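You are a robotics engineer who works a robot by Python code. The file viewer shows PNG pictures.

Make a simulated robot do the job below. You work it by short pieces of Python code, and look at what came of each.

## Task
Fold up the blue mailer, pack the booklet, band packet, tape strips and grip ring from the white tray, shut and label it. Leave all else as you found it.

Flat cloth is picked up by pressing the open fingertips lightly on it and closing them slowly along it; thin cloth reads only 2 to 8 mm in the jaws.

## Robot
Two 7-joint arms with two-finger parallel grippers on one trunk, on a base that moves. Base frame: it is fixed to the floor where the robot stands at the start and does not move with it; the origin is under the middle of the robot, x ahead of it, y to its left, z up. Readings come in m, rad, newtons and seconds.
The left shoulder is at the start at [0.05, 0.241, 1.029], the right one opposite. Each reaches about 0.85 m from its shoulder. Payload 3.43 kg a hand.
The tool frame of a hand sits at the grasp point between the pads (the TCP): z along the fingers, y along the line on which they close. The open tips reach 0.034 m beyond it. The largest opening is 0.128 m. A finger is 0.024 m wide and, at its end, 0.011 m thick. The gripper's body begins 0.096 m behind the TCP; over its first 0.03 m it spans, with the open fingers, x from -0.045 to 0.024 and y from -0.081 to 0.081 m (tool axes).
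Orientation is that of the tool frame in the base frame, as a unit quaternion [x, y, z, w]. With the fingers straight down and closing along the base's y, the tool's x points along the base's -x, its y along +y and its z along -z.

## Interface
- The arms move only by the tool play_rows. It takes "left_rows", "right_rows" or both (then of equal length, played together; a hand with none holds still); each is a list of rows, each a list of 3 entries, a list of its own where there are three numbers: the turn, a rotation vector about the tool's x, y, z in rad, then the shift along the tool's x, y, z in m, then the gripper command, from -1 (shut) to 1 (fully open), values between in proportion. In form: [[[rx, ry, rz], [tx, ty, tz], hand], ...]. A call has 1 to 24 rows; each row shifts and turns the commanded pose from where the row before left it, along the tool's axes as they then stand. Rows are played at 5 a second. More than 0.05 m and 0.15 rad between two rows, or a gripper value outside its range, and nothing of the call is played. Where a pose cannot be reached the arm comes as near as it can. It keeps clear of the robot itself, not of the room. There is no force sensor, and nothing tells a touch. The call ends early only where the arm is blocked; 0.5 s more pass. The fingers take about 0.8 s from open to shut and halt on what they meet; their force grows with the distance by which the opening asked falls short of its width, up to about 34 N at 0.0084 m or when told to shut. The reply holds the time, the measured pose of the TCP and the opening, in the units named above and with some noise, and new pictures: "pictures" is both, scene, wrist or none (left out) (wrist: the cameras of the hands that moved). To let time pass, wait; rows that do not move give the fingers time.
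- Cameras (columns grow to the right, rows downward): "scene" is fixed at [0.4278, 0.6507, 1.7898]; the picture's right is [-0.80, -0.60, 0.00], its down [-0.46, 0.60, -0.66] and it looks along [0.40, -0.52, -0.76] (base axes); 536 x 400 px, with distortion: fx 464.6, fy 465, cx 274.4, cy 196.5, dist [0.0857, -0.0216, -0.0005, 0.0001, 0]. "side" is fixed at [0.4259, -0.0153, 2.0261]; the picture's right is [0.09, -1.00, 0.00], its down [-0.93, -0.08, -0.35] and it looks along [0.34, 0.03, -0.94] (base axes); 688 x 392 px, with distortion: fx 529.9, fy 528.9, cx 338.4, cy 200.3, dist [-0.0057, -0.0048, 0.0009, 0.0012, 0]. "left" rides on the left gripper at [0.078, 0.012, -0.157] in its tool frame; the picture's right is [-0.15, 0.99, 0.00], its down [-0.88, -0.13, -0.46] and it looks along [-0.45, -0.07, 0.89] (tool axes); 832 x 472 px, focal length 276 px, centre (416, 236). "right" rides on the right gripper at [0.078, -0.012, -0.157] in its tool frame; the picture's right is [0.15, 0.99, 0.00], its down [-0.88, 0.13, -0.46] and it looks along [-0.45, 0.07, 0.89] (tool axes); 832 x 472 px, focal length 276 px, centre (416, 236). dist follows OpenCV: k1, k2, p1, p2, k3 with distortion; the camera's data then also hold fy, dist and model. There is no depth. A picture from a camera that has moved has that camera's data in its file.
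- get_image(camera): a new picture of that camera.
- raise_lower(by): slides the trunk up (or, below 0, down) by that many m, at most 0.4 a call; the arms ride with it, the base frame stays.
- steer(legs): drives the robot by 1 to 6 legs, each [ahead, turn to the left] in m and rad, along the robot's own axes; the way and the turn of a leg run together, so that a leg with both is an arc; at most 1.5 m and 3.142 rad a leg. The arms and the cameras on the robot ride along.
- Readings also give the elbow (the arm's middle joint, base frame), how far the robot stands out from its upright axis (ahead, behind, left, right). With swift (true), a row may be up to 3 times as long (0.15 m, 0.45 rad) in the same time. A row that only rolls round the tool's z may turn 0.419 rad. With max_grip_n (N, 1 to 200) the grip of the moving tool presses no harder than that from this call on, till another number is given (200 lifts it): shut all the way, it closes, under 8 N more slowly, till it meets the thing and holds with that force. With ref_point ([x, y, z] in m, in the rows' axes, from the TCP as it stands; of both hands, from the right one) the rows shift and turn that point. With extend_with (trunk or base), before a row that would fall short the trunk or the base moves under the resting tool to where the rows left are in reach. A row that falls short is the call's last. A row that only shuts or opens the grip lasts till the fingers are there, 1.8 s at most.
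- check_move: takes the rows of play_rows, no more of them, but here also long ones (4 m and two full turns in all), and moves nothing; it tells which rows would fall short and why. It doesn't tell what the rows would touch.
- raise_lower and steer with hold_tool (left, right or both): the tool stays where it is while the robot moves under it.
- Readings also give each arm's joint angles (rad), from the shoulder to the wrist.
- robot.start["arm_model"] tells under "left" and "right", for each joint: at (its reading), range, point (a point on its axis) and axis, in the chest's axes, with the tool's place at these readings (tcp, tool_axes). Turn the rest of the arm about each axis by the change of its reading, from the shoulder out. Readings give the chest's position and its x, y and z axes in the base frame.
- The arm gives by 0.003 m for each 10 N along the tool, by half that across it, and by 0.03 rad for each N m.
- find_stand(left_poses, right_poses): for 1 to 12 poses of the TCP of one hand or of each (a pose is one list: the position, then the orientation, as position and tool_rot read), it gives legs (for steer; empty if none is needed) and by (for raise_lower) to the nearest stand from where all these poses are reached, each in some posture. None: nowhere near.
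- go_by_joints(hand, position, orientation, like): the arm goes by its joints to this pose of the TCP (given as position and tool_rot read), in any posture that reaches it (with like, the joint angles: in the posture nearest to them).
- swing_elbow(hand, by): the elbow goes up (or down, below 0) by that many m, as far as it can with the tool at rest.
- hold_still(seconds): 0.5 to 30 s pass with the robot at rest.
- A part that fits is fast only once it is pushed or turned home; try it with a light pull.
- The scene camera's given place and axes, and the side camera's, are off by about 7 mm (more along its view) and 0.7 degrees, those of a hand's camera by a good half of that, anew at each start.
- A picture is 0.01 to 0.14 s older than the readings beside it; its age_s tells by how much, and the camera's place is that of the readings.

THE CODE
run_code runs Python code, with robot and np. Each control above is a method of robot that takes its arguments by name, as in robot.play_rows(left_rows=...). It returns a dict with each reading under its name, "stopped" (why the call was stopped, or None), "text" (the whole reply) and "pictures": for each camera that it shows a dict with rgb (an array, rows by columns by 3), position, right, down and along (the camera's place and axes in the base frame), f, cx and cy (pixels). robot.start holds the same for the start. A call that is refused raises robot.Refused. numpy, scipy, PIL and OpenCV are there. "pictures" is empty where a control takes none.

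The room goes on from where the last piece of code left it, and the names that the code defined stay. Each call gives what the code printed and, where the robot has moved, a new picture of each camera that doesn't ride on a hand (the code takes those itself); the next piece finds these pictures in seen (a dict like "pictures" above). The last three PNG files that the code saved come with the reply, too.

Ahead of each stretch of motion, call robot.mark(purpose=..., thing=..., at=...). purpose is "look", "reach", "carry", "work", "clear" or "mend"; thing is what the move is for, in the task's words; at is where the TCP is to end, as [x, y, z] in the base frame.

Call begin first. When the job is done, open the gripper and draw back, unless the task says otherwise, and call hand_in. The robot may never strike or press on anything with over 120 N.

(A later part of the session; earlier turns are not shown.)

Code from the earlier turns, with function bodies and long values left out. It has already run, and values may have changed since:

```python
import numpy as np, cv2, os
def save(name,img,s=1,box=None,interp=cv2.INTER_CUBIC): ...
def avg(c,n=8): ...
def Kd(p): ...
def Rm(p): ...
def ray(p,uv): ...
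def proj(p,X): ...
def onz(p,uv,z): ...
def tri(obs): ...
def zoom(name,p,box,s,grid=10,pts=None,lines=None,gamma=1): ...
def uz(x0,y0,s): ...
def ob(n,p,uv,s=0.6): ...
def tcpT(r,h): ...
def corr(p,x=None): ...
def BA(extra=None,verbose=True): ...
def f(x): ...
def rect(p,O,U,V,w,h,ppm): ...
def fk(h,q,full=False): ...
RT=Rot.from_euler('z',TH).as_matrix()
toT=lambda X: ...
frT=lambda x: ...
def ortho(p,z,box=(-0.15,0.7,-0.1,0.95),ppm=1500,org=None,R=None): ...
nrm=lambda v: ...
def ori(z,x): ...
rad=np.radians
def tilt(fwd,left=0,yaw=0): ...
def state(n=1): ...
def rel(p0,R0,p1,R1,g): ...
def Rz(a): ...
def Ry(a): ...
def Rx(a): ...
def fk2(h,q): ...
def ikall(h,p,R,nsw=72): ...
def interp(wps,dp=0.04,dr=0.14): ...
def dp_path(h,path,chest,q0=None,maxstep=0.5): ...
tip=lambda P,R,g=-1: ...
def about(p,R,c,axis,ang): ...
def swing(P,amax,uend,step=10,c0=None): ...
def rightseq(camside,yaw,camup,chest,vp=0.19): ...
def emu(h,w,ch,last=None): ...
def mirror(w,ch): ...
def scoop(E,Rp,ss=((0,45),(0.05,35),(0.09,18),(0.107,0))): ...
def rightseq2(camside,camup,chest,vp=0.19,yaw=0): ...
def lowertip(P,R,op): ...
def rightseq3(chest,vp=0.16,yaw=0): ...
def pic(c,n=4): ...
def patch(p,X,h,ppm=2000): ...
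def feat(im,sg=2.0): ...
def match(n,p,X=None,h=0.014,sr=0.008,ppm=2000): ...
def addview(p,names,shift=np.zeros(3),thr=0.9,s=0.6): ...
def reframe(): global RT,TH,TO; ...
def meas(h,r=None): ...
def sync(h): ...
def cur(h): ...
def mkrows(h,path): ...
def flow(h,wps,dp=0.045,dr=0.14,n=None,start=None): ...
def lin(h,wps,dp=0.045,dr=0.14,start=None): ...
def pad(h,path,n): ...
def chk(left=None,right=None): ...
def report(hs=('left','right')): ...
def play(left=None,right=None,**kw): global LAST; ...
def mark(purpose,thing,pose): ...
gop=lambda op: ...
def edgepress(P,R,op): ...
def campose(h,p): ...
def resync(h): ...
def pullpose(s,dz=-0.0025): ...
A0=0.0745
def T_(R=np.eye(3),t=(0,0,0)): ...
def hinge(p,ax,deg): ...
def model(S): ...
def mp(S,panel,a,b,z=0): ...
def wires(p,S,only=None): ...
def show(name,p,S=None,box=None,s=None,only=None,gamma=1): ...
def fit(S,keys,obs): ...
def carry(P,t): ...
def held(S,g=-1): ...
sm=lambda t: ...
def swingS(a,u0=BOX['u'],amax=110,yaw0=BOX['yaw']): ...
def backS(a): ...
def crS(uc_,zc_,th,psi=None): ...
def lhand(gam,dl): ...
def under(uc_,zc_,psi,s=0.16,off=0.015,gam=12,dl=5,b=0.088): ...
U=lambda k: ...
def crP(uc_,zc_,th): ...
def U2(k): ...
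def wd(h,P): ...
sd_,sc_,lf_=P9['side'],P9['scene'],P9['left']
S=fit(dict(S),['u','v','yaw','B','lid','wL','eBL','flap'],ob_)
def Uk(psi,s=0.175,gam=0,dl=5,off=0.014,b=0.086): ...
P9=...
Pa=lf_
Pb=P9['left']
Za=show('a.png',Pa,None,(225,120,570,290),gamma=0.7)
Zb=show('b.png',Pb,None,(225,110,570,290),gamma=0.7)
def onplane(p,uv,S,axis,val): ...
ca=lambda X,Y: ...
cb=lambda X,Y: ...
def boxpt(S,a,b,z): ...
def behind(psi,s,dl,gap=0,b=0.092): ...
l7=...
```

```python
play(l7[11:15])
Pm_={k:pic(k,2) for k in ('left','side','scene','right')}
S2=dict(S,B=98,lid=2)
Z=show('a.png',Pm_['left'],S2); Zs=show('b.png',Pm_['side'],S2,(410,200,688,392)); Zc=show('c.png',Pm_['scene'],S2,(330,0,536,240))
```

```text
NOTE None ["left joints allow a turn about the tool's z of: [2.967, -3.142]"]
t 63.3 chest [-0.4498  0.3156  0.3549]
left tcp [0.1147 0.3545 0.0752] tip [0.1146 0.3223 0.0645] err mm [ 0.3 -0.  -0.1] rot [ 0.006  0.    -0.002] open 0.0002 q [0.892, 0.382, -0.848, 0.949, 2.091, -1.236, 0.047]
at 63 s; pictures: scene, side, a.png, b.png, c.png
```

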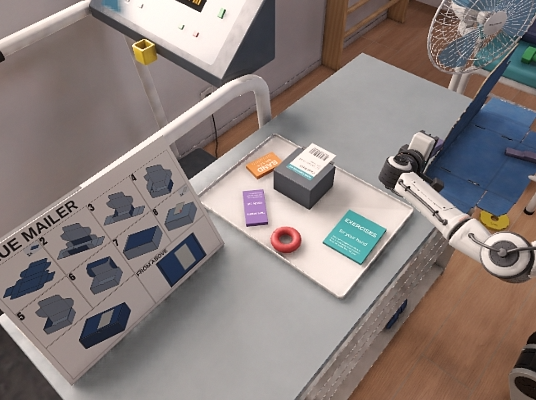

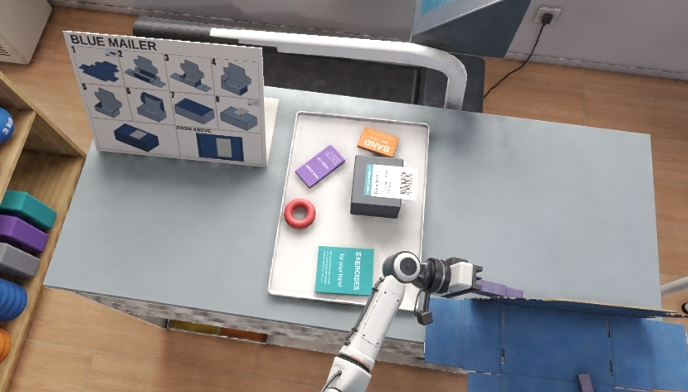

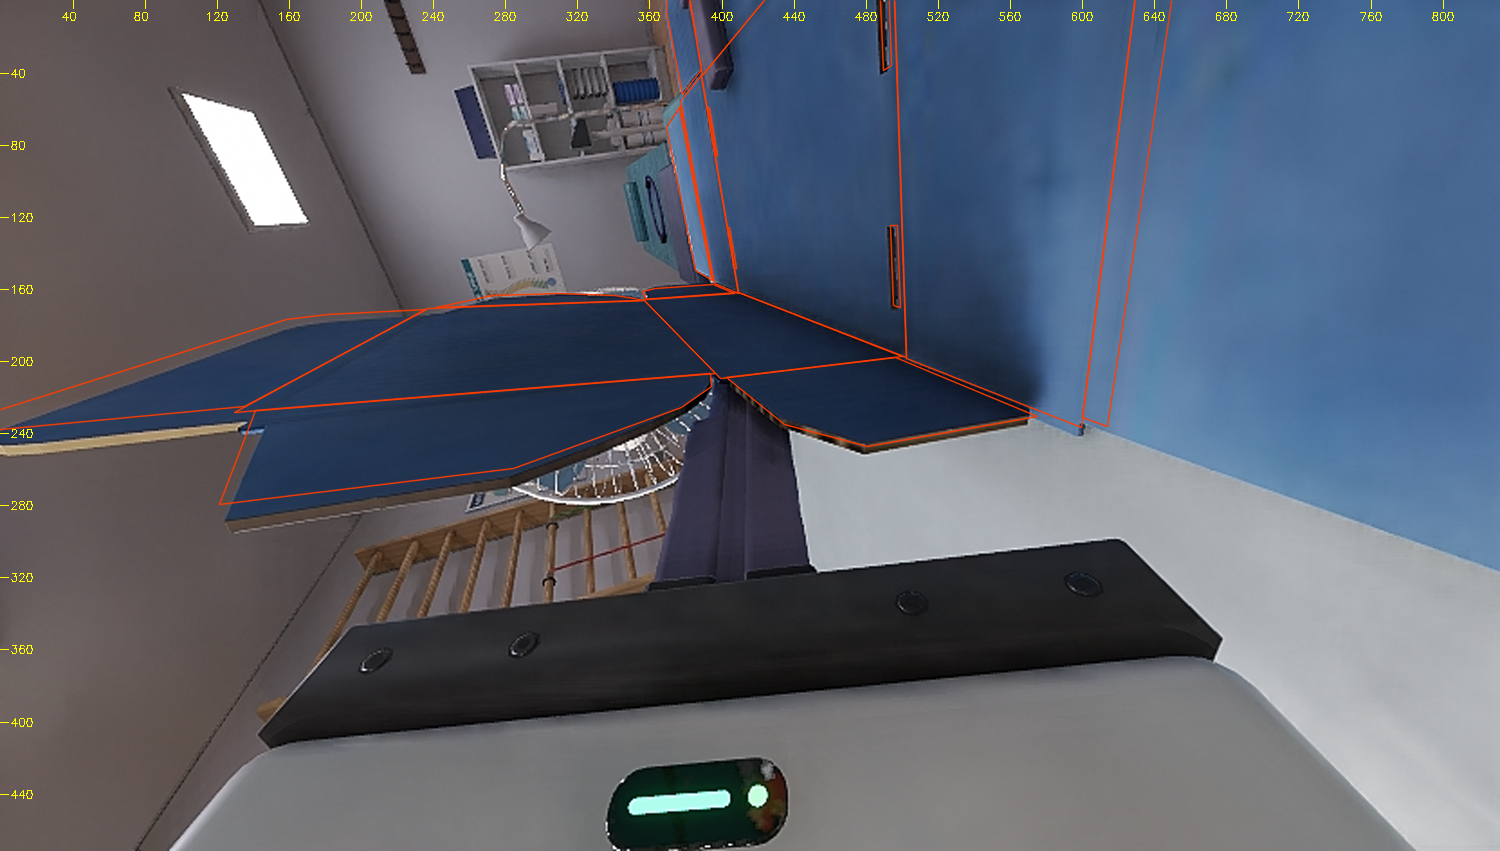

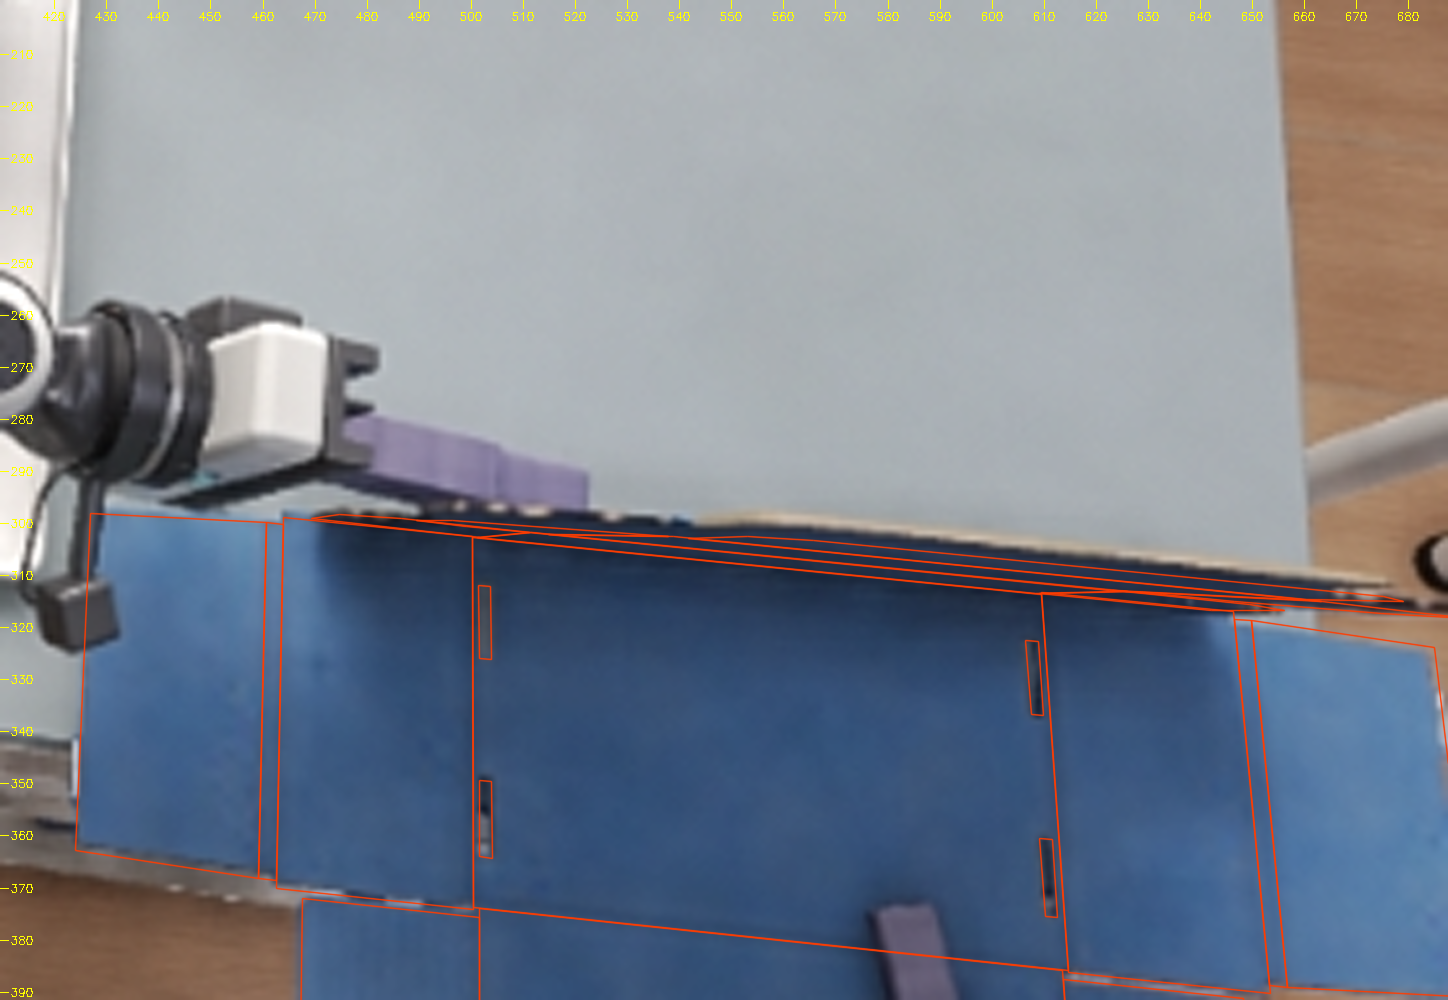

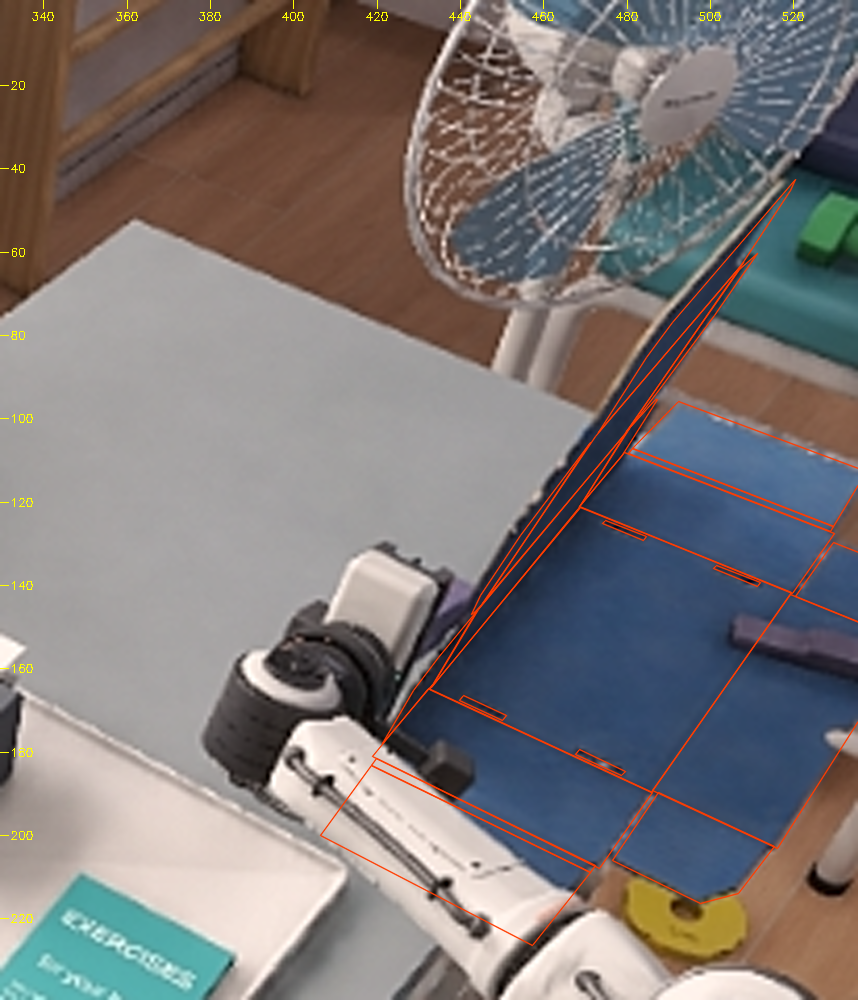

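```python
play([behind(90,0.062,18),behind(82,0.062,18)])
Pm_={k:pic(k,2) for k in ('left','side','scene','right')}
S2=dict(S,B=82,lid=0)
Z=show('a.png',Pm_['left'],S2); Zs=show('b.png',Pm_['side'],S2,(410,200,688,392))
```

```text
NOTE None ["left joints allow a turn about the tool's z of: [2.967, -3.142]"]
t 64.0 chest [-0.4497  0.3155  0.3549]
left tcp [0.1316 0.3542 0.07  ] tip [0.1314 0.3219 0.0593] err mm [-0.  -1.1 -1.2] rot [ 0.006  0.001 -0.005] open 0.0002 q [0.942, 0.312, -0.845, 0.789, 2.089, -1.283, -0.019]
at 64 s; pictures: scene, side, a.png, b.png
```

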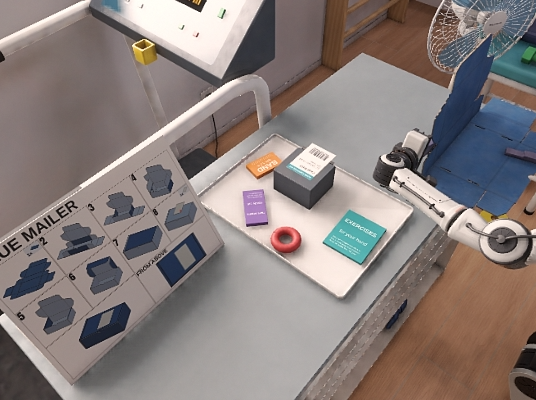

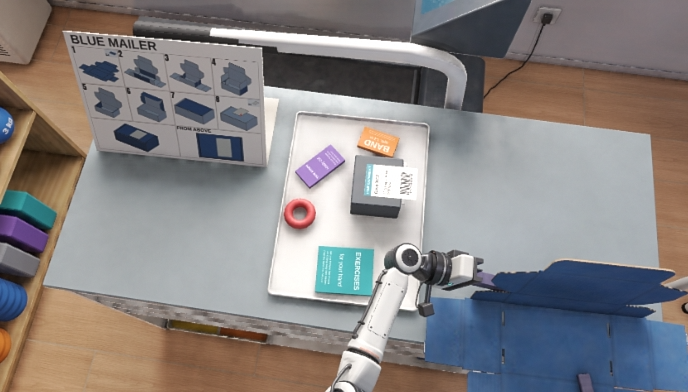

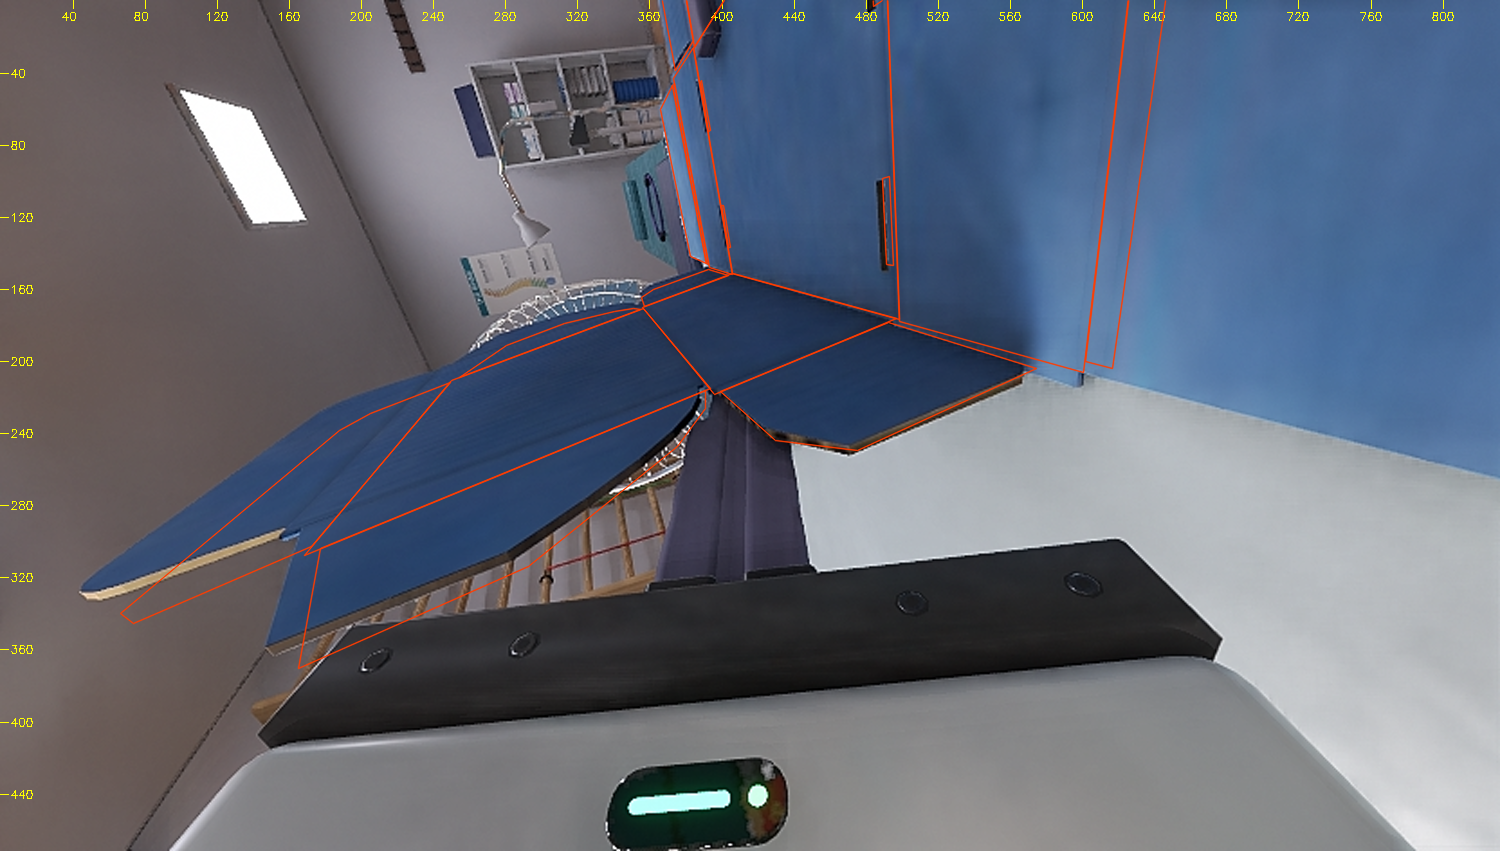

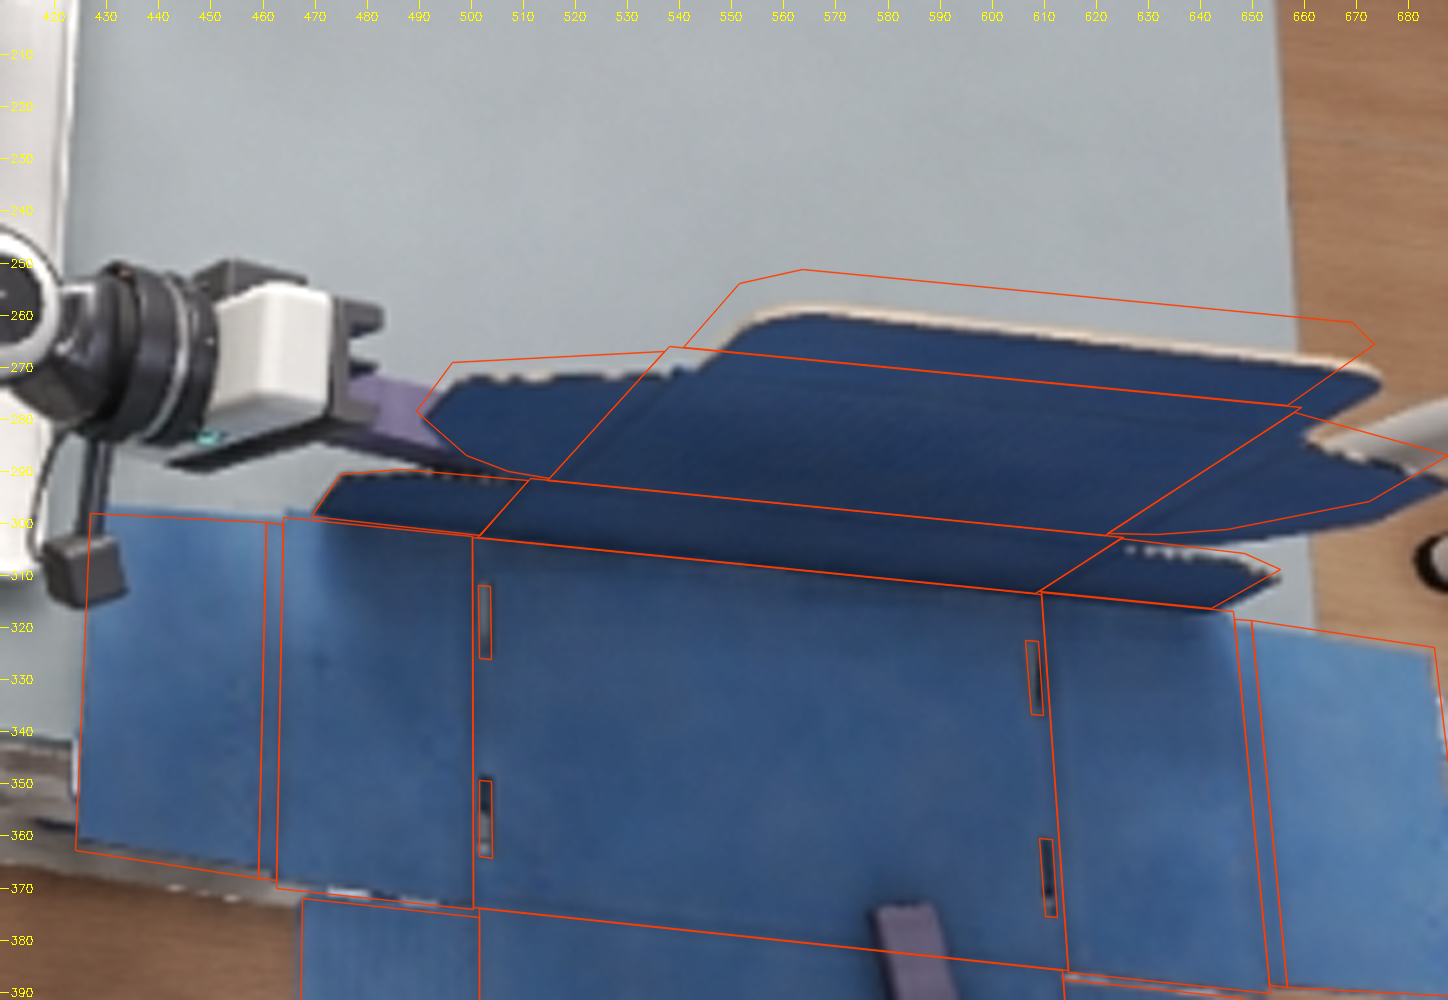

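```python
Pm_={k:pic(k,3) for k in ('left','side')}
S2=dict(S,B=82,lid=2)
Z=show('a.png',Pm_['left'],S2); Zs=show('b.png',Pm_['side'],S2,(410,200,688,392))
```

```text
at 64 s; pictures: a.png, b.png
```

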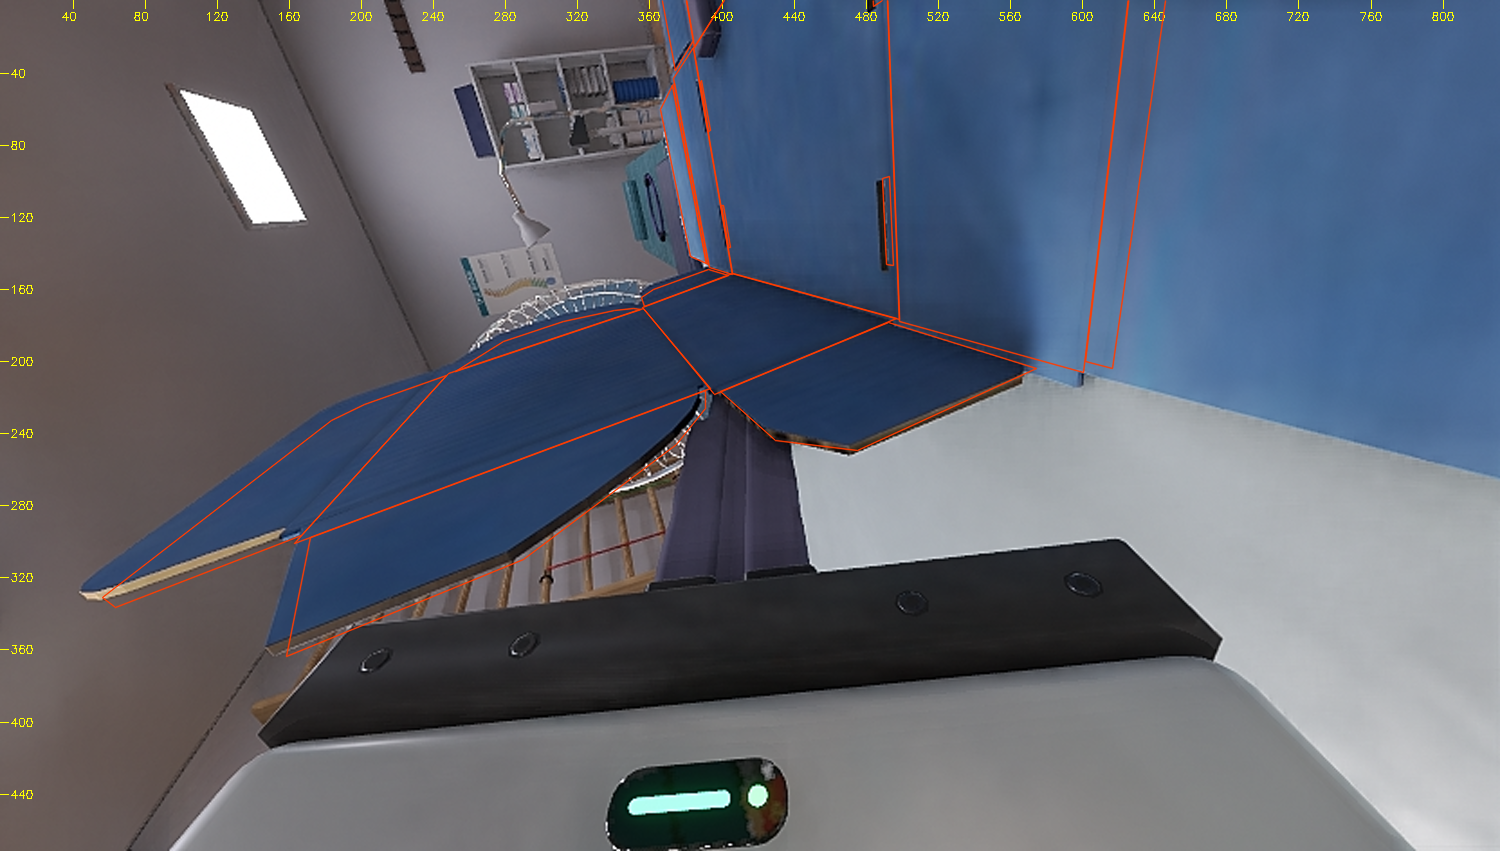

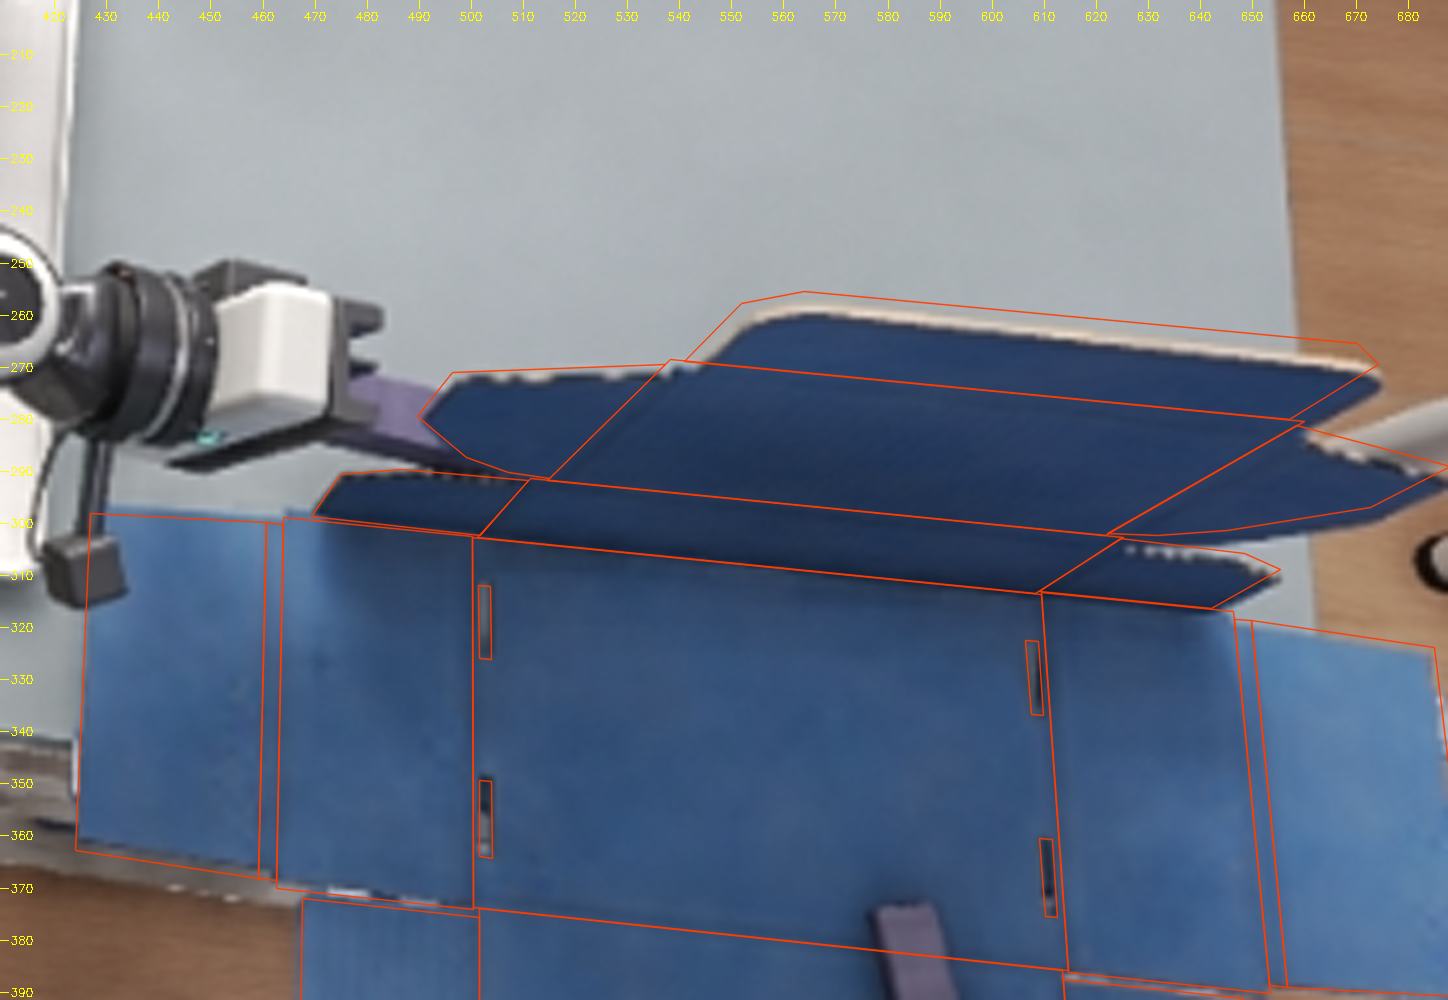

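```python
Lo=behind(84,0.062,18,gap=0.014,b=0.10)
mark('clear','blue mailer',Lo); play([Lo])
Pm_={k:pic(k,3) for k in ('left','side')}
S2=dict(S,B=83,lid=2.5)
Z=show('a.png',Pm_['left'],S2); Zs=show('b.png',Pm_['side'],S2,(410,200,688,392))
```

```text
NOTE None ["left joints allow a turn about the tool's z of: [2.967, -3.142]"]
t 64.9 chest [-0.4497  0.3156  0.3549]
left tcp [0.1423 0.3633 0.07  ] tip [0.1422 0.331  0.0593] err mm [-0.5 -0.6 -0.5] rot [ 0.007  0.    -0.002] open 0.0002 q [0.983, 0.283, -0.836, 0.679, 2.091, -1.33, -0.066]
at 65 s; pictures: scene, side, a.png, b.png
```

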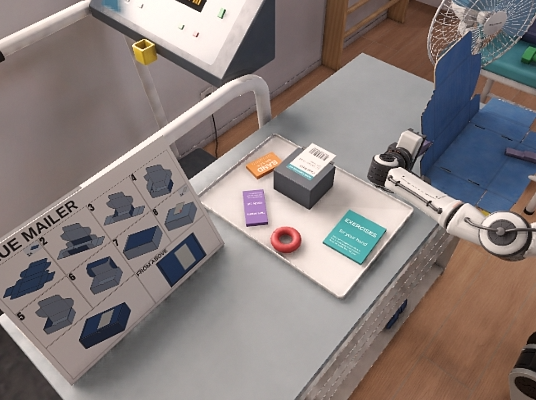

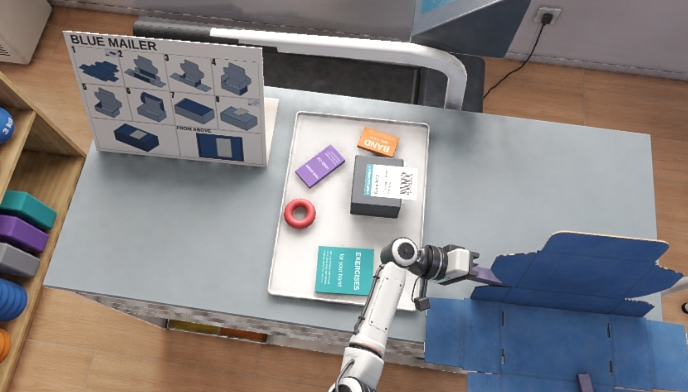

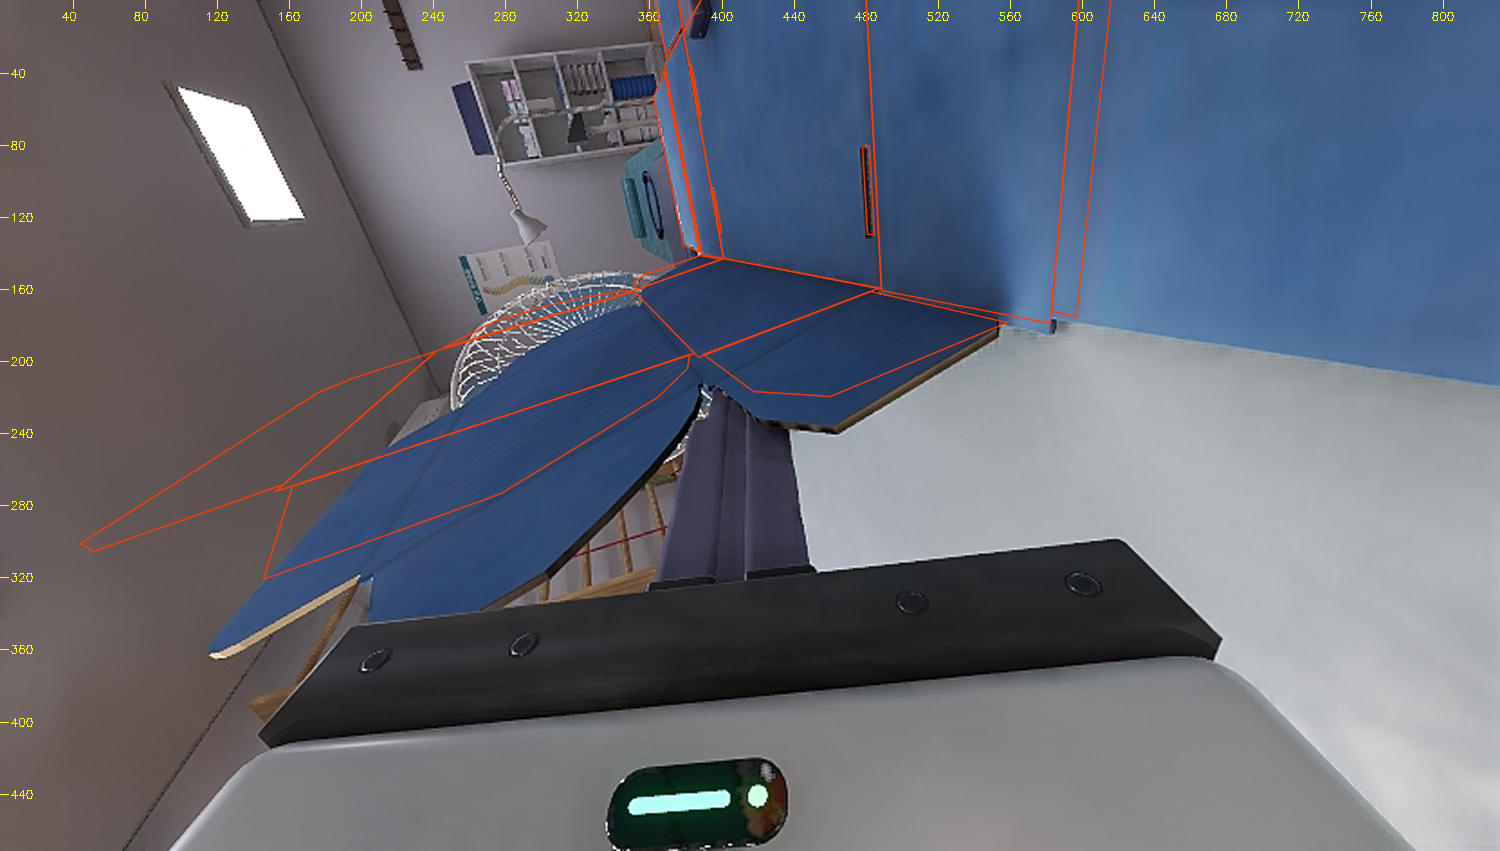

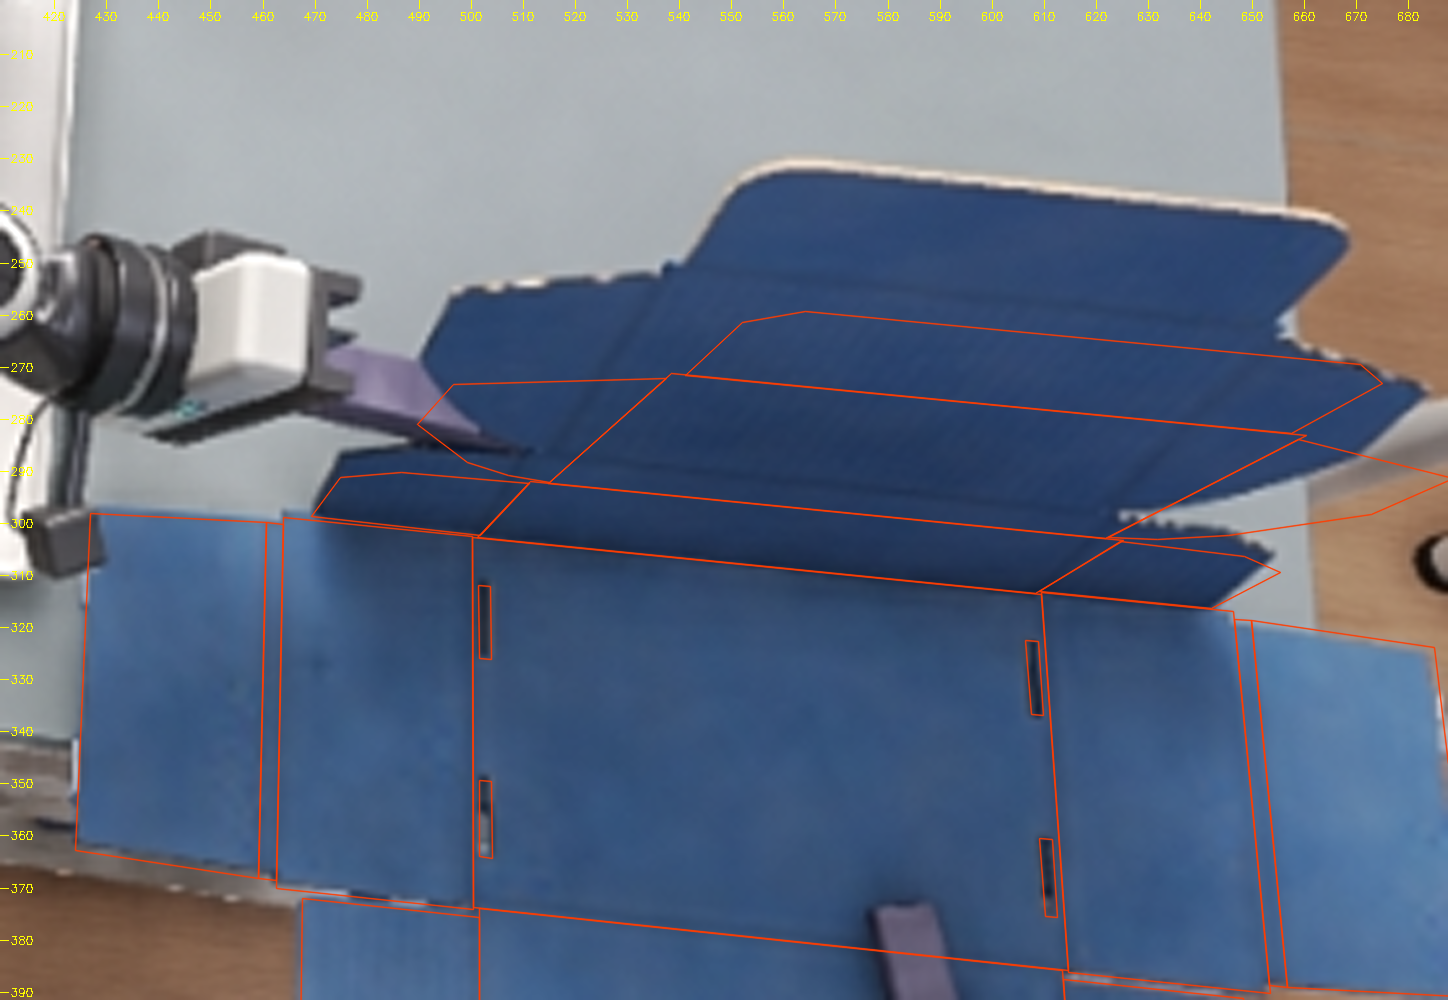

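```python
def wallangles(p,pts_,S):
    X=np.array([onplane(p,uv,S,1,b) for uv,b in pts_])
    print([float(np.degrees(np.arctan2(*(X[i+1]-X[i])[[2,0]])).round(1)) for i in range(0,len(X),2)])
Lo=[behind(68,0.060,18,b=0.10),behind(60,0.058,19,b=0.10)]
if chk(Lo):
    mark('look','blue mailer',Lo[-1]); play(Lo)
    Pm_={k:pic(k,3) for k in ('left','side')}
    S2=dict(S,B=60,lid=0)
    Z=show('a.png',Pm_['left'],S2); Zs=show('b.png',Pm_['side'],S2,(410,160,688,392))
```

```text
check(2 rows): every row is in reach
NOTE None ["left joints allow a turn about the tool's z of: [2.793, -3.142]"]
t 65.7 chest [-0.4499  0.3155  0.3548]
left tcp [0.1516 0.3643 0.0528] tip [0.1515 0.3321 0.0417] err mm [-0.3  0.2 -1.2] rot [ 0.001  0.001 -0.002] open 0.0002 q [1.026, 0.209, -0.836, 0.489, 2.079, -1.372, -0.162]
at 66 s; pictures: scene, side, a.png, b.png
```

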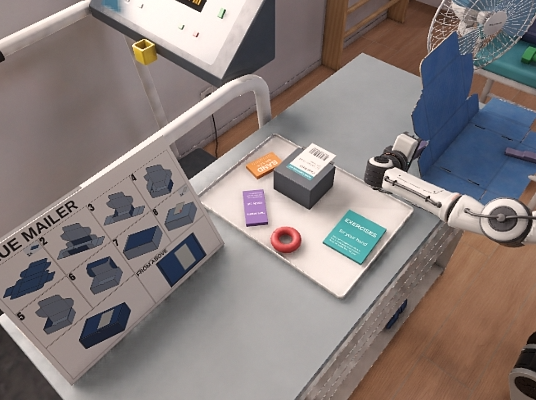

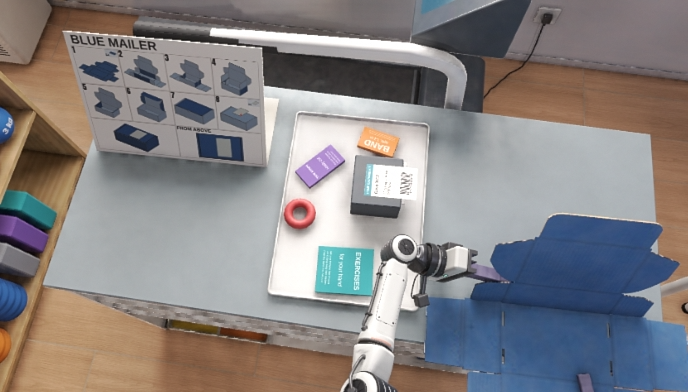

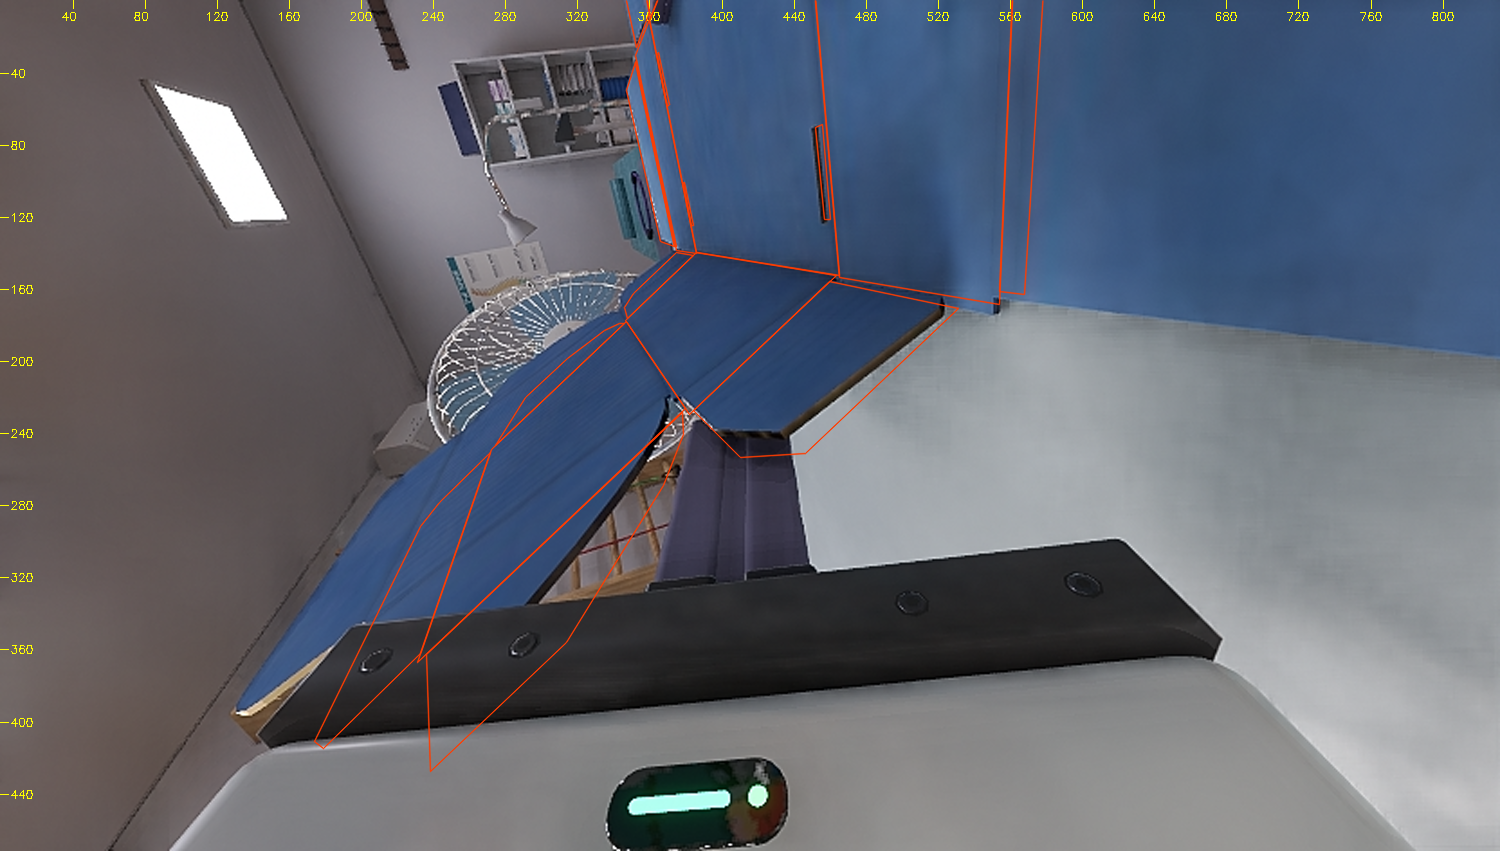

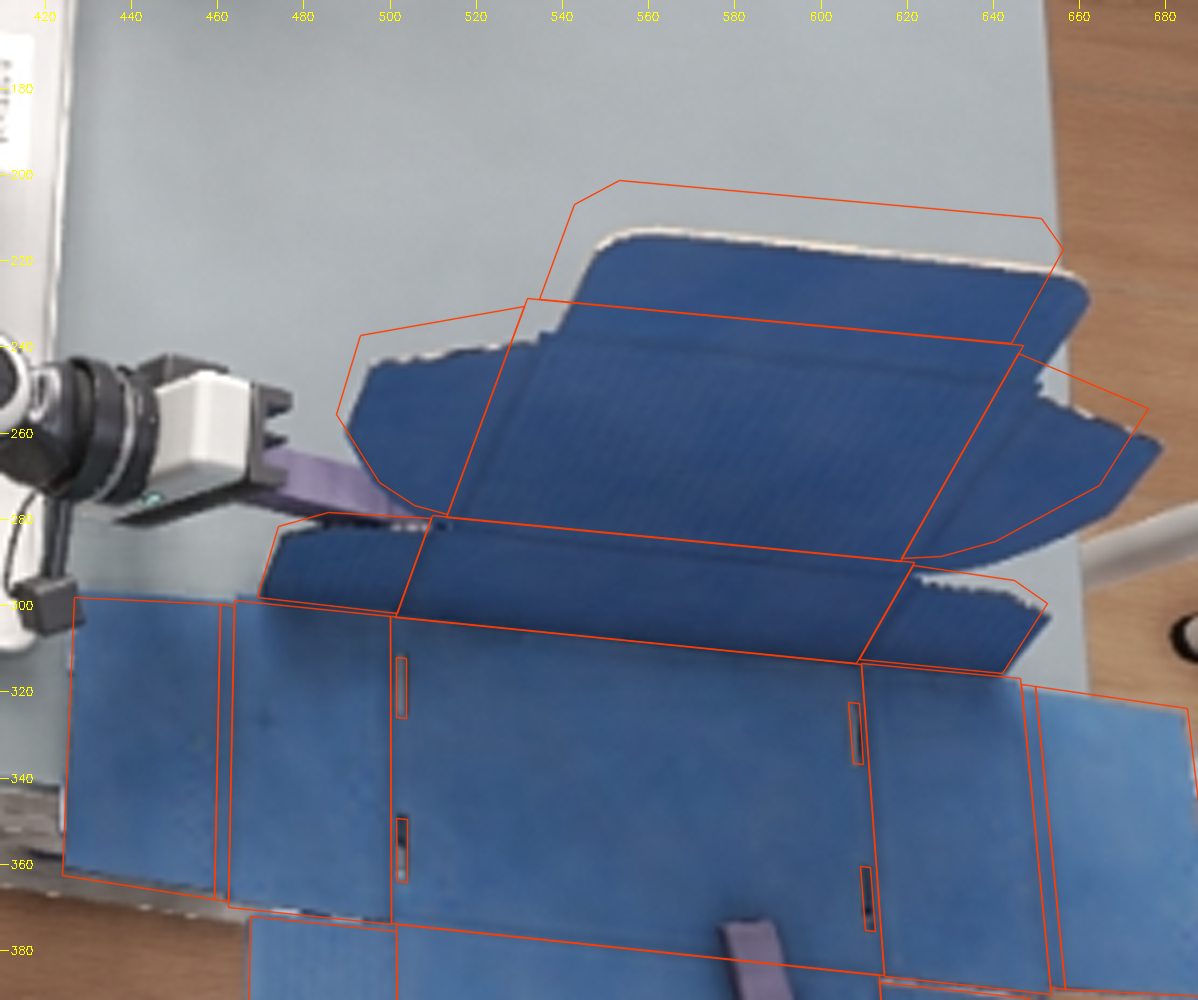

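```python
c=cur('right'); p,R=meas('right'); Rr_=c[1]
G3=tip(boxpt(S,-0.106,-0.056,0.0018)-(p-c[0]),Rr_,gop(0.012)); print(G3[0]+0.034*Rr_[:,2])
rg=[(c[0]+[0,0,-0.001],Rr_,gop(0.012))]; rg+=lin('right',[G3],dp=0.028,start=rg[0])+[G3[:2]+(-1,)]
def behind(psi,s=0.062,dl=None,gap=0,b=0.092):
    if dl is None: dl=18+22*sm((psi-105)/60)
    ps=rad(psi); off=0.012*abs(np.sin(ps))+0.011*np.cos(rad(dl))*abs(np.cos(ps))+0.0013+gap
    return tip(boxpt(S,A0+s*np.cos(ps)+off*np.sin(ps),b,0.0013+s*np.sin(ps)-off*np.cos(ps)),lhand(0,dl))
l8=[behind(a,b=0.1 if a<80 else 0.092) for a in (70,84,98,112,125,135,141)]
c=cur('left')
if chk([c]*len(rg)+l8+[behind(a) for a in (150,160,170,175)],rg):
    mark('reach','blue mailer',G3); play(right=rg,max_grip_n=30)
    mark('work','blue mailer',behind(172)); play(l8); e_ref=meas('left')[0]-cur('left')[0]
    for a in (148,155,162):
        play([behind(a)]); e=meas('left')[0]-cur('left')[0]-e_ref; print(a,(e*1000).round(1))
        if e[2]>0.003: break
    Pm_={k:pic(k,2) for k in ('left','side','scene','right')}
    S2=dict(S,B=a,lid=2)
    Z=show('a.png',Pm_['left'],S2); Zs=show('b.png',Pm_['right'],S2); Zc=show('c.png',Pm_['side'],S2,(410,200,688,392))
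```

```text
[-0.064   0.1655  0.0032]
check(15 rows): every row is in reach
NOTE None ["right joints allow a turn about the tool's z of: [2.443, -3.665]"]
t 67.7 chest [-0.4503  0.3155  0.3556]
right tcp [-0.0952  0.1574  0.0024] tip [-0.0623  0.1659  0.0022] err mm [ 1.8  0.4 -0.8] rot [-0.     0.007  0.001] open 0.0026 q [0.555, 0.876, -2.0, 2.018, -1.361, -1.499, 0.524]
NOTE None ["left joints allow a turn about the tool's z of: [3.316, -2.967]"]
t 69.6 chest [-0.4503  0.3155  0.3551]
left tcp [0.0729 0.3511 0.0693] tip [0.0733 0.3224 0.051 ] err mm [ 2.5  2.2 -1.7] rot [ 0.004 -0.006  0.011] open 0.0002 q [0.901, 0.538, -0.984, 1.346, 1.869, -1.089, 0.398]
NOTE None ["left joints allow a turn about the tool's z of: [3.491, -2.618]"]
t 70.3 chest [-0.4497  0.3146  0.3569]
left tcp [0.0675 0.35   0.0657] tip [0.068  0.3224 0.0458] err mm [ 3.6  2.5 -1.2] rot [ 0.001 -0.009  0.01 ] open 0.0002 q [0.932, 0.557, -1.04, 1.389, 1.833, -1.068, 0.456]
148 [1.1 0.3 0.4]
NOTE None ["left joints allow a turn about the tool's z of: [3.491, -2.967]"]
t 71.0 chest [-0.4498  0.3146  0.3568]
left tcp [0.0648 0.3495 0.0635] tip [0.0654 0.3229 0.0423] err mm [6.5 3.2 2. ] rot [ 0.003 -0.019  0.009] open 0.0002 q [0.951, 0.564, -1.068, 1.424, 1.782, -1.063, 0.511]
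155 [4.  1.  3.7]
at 72 s; pictures: scene, side, a.png, b.png, c.png
```

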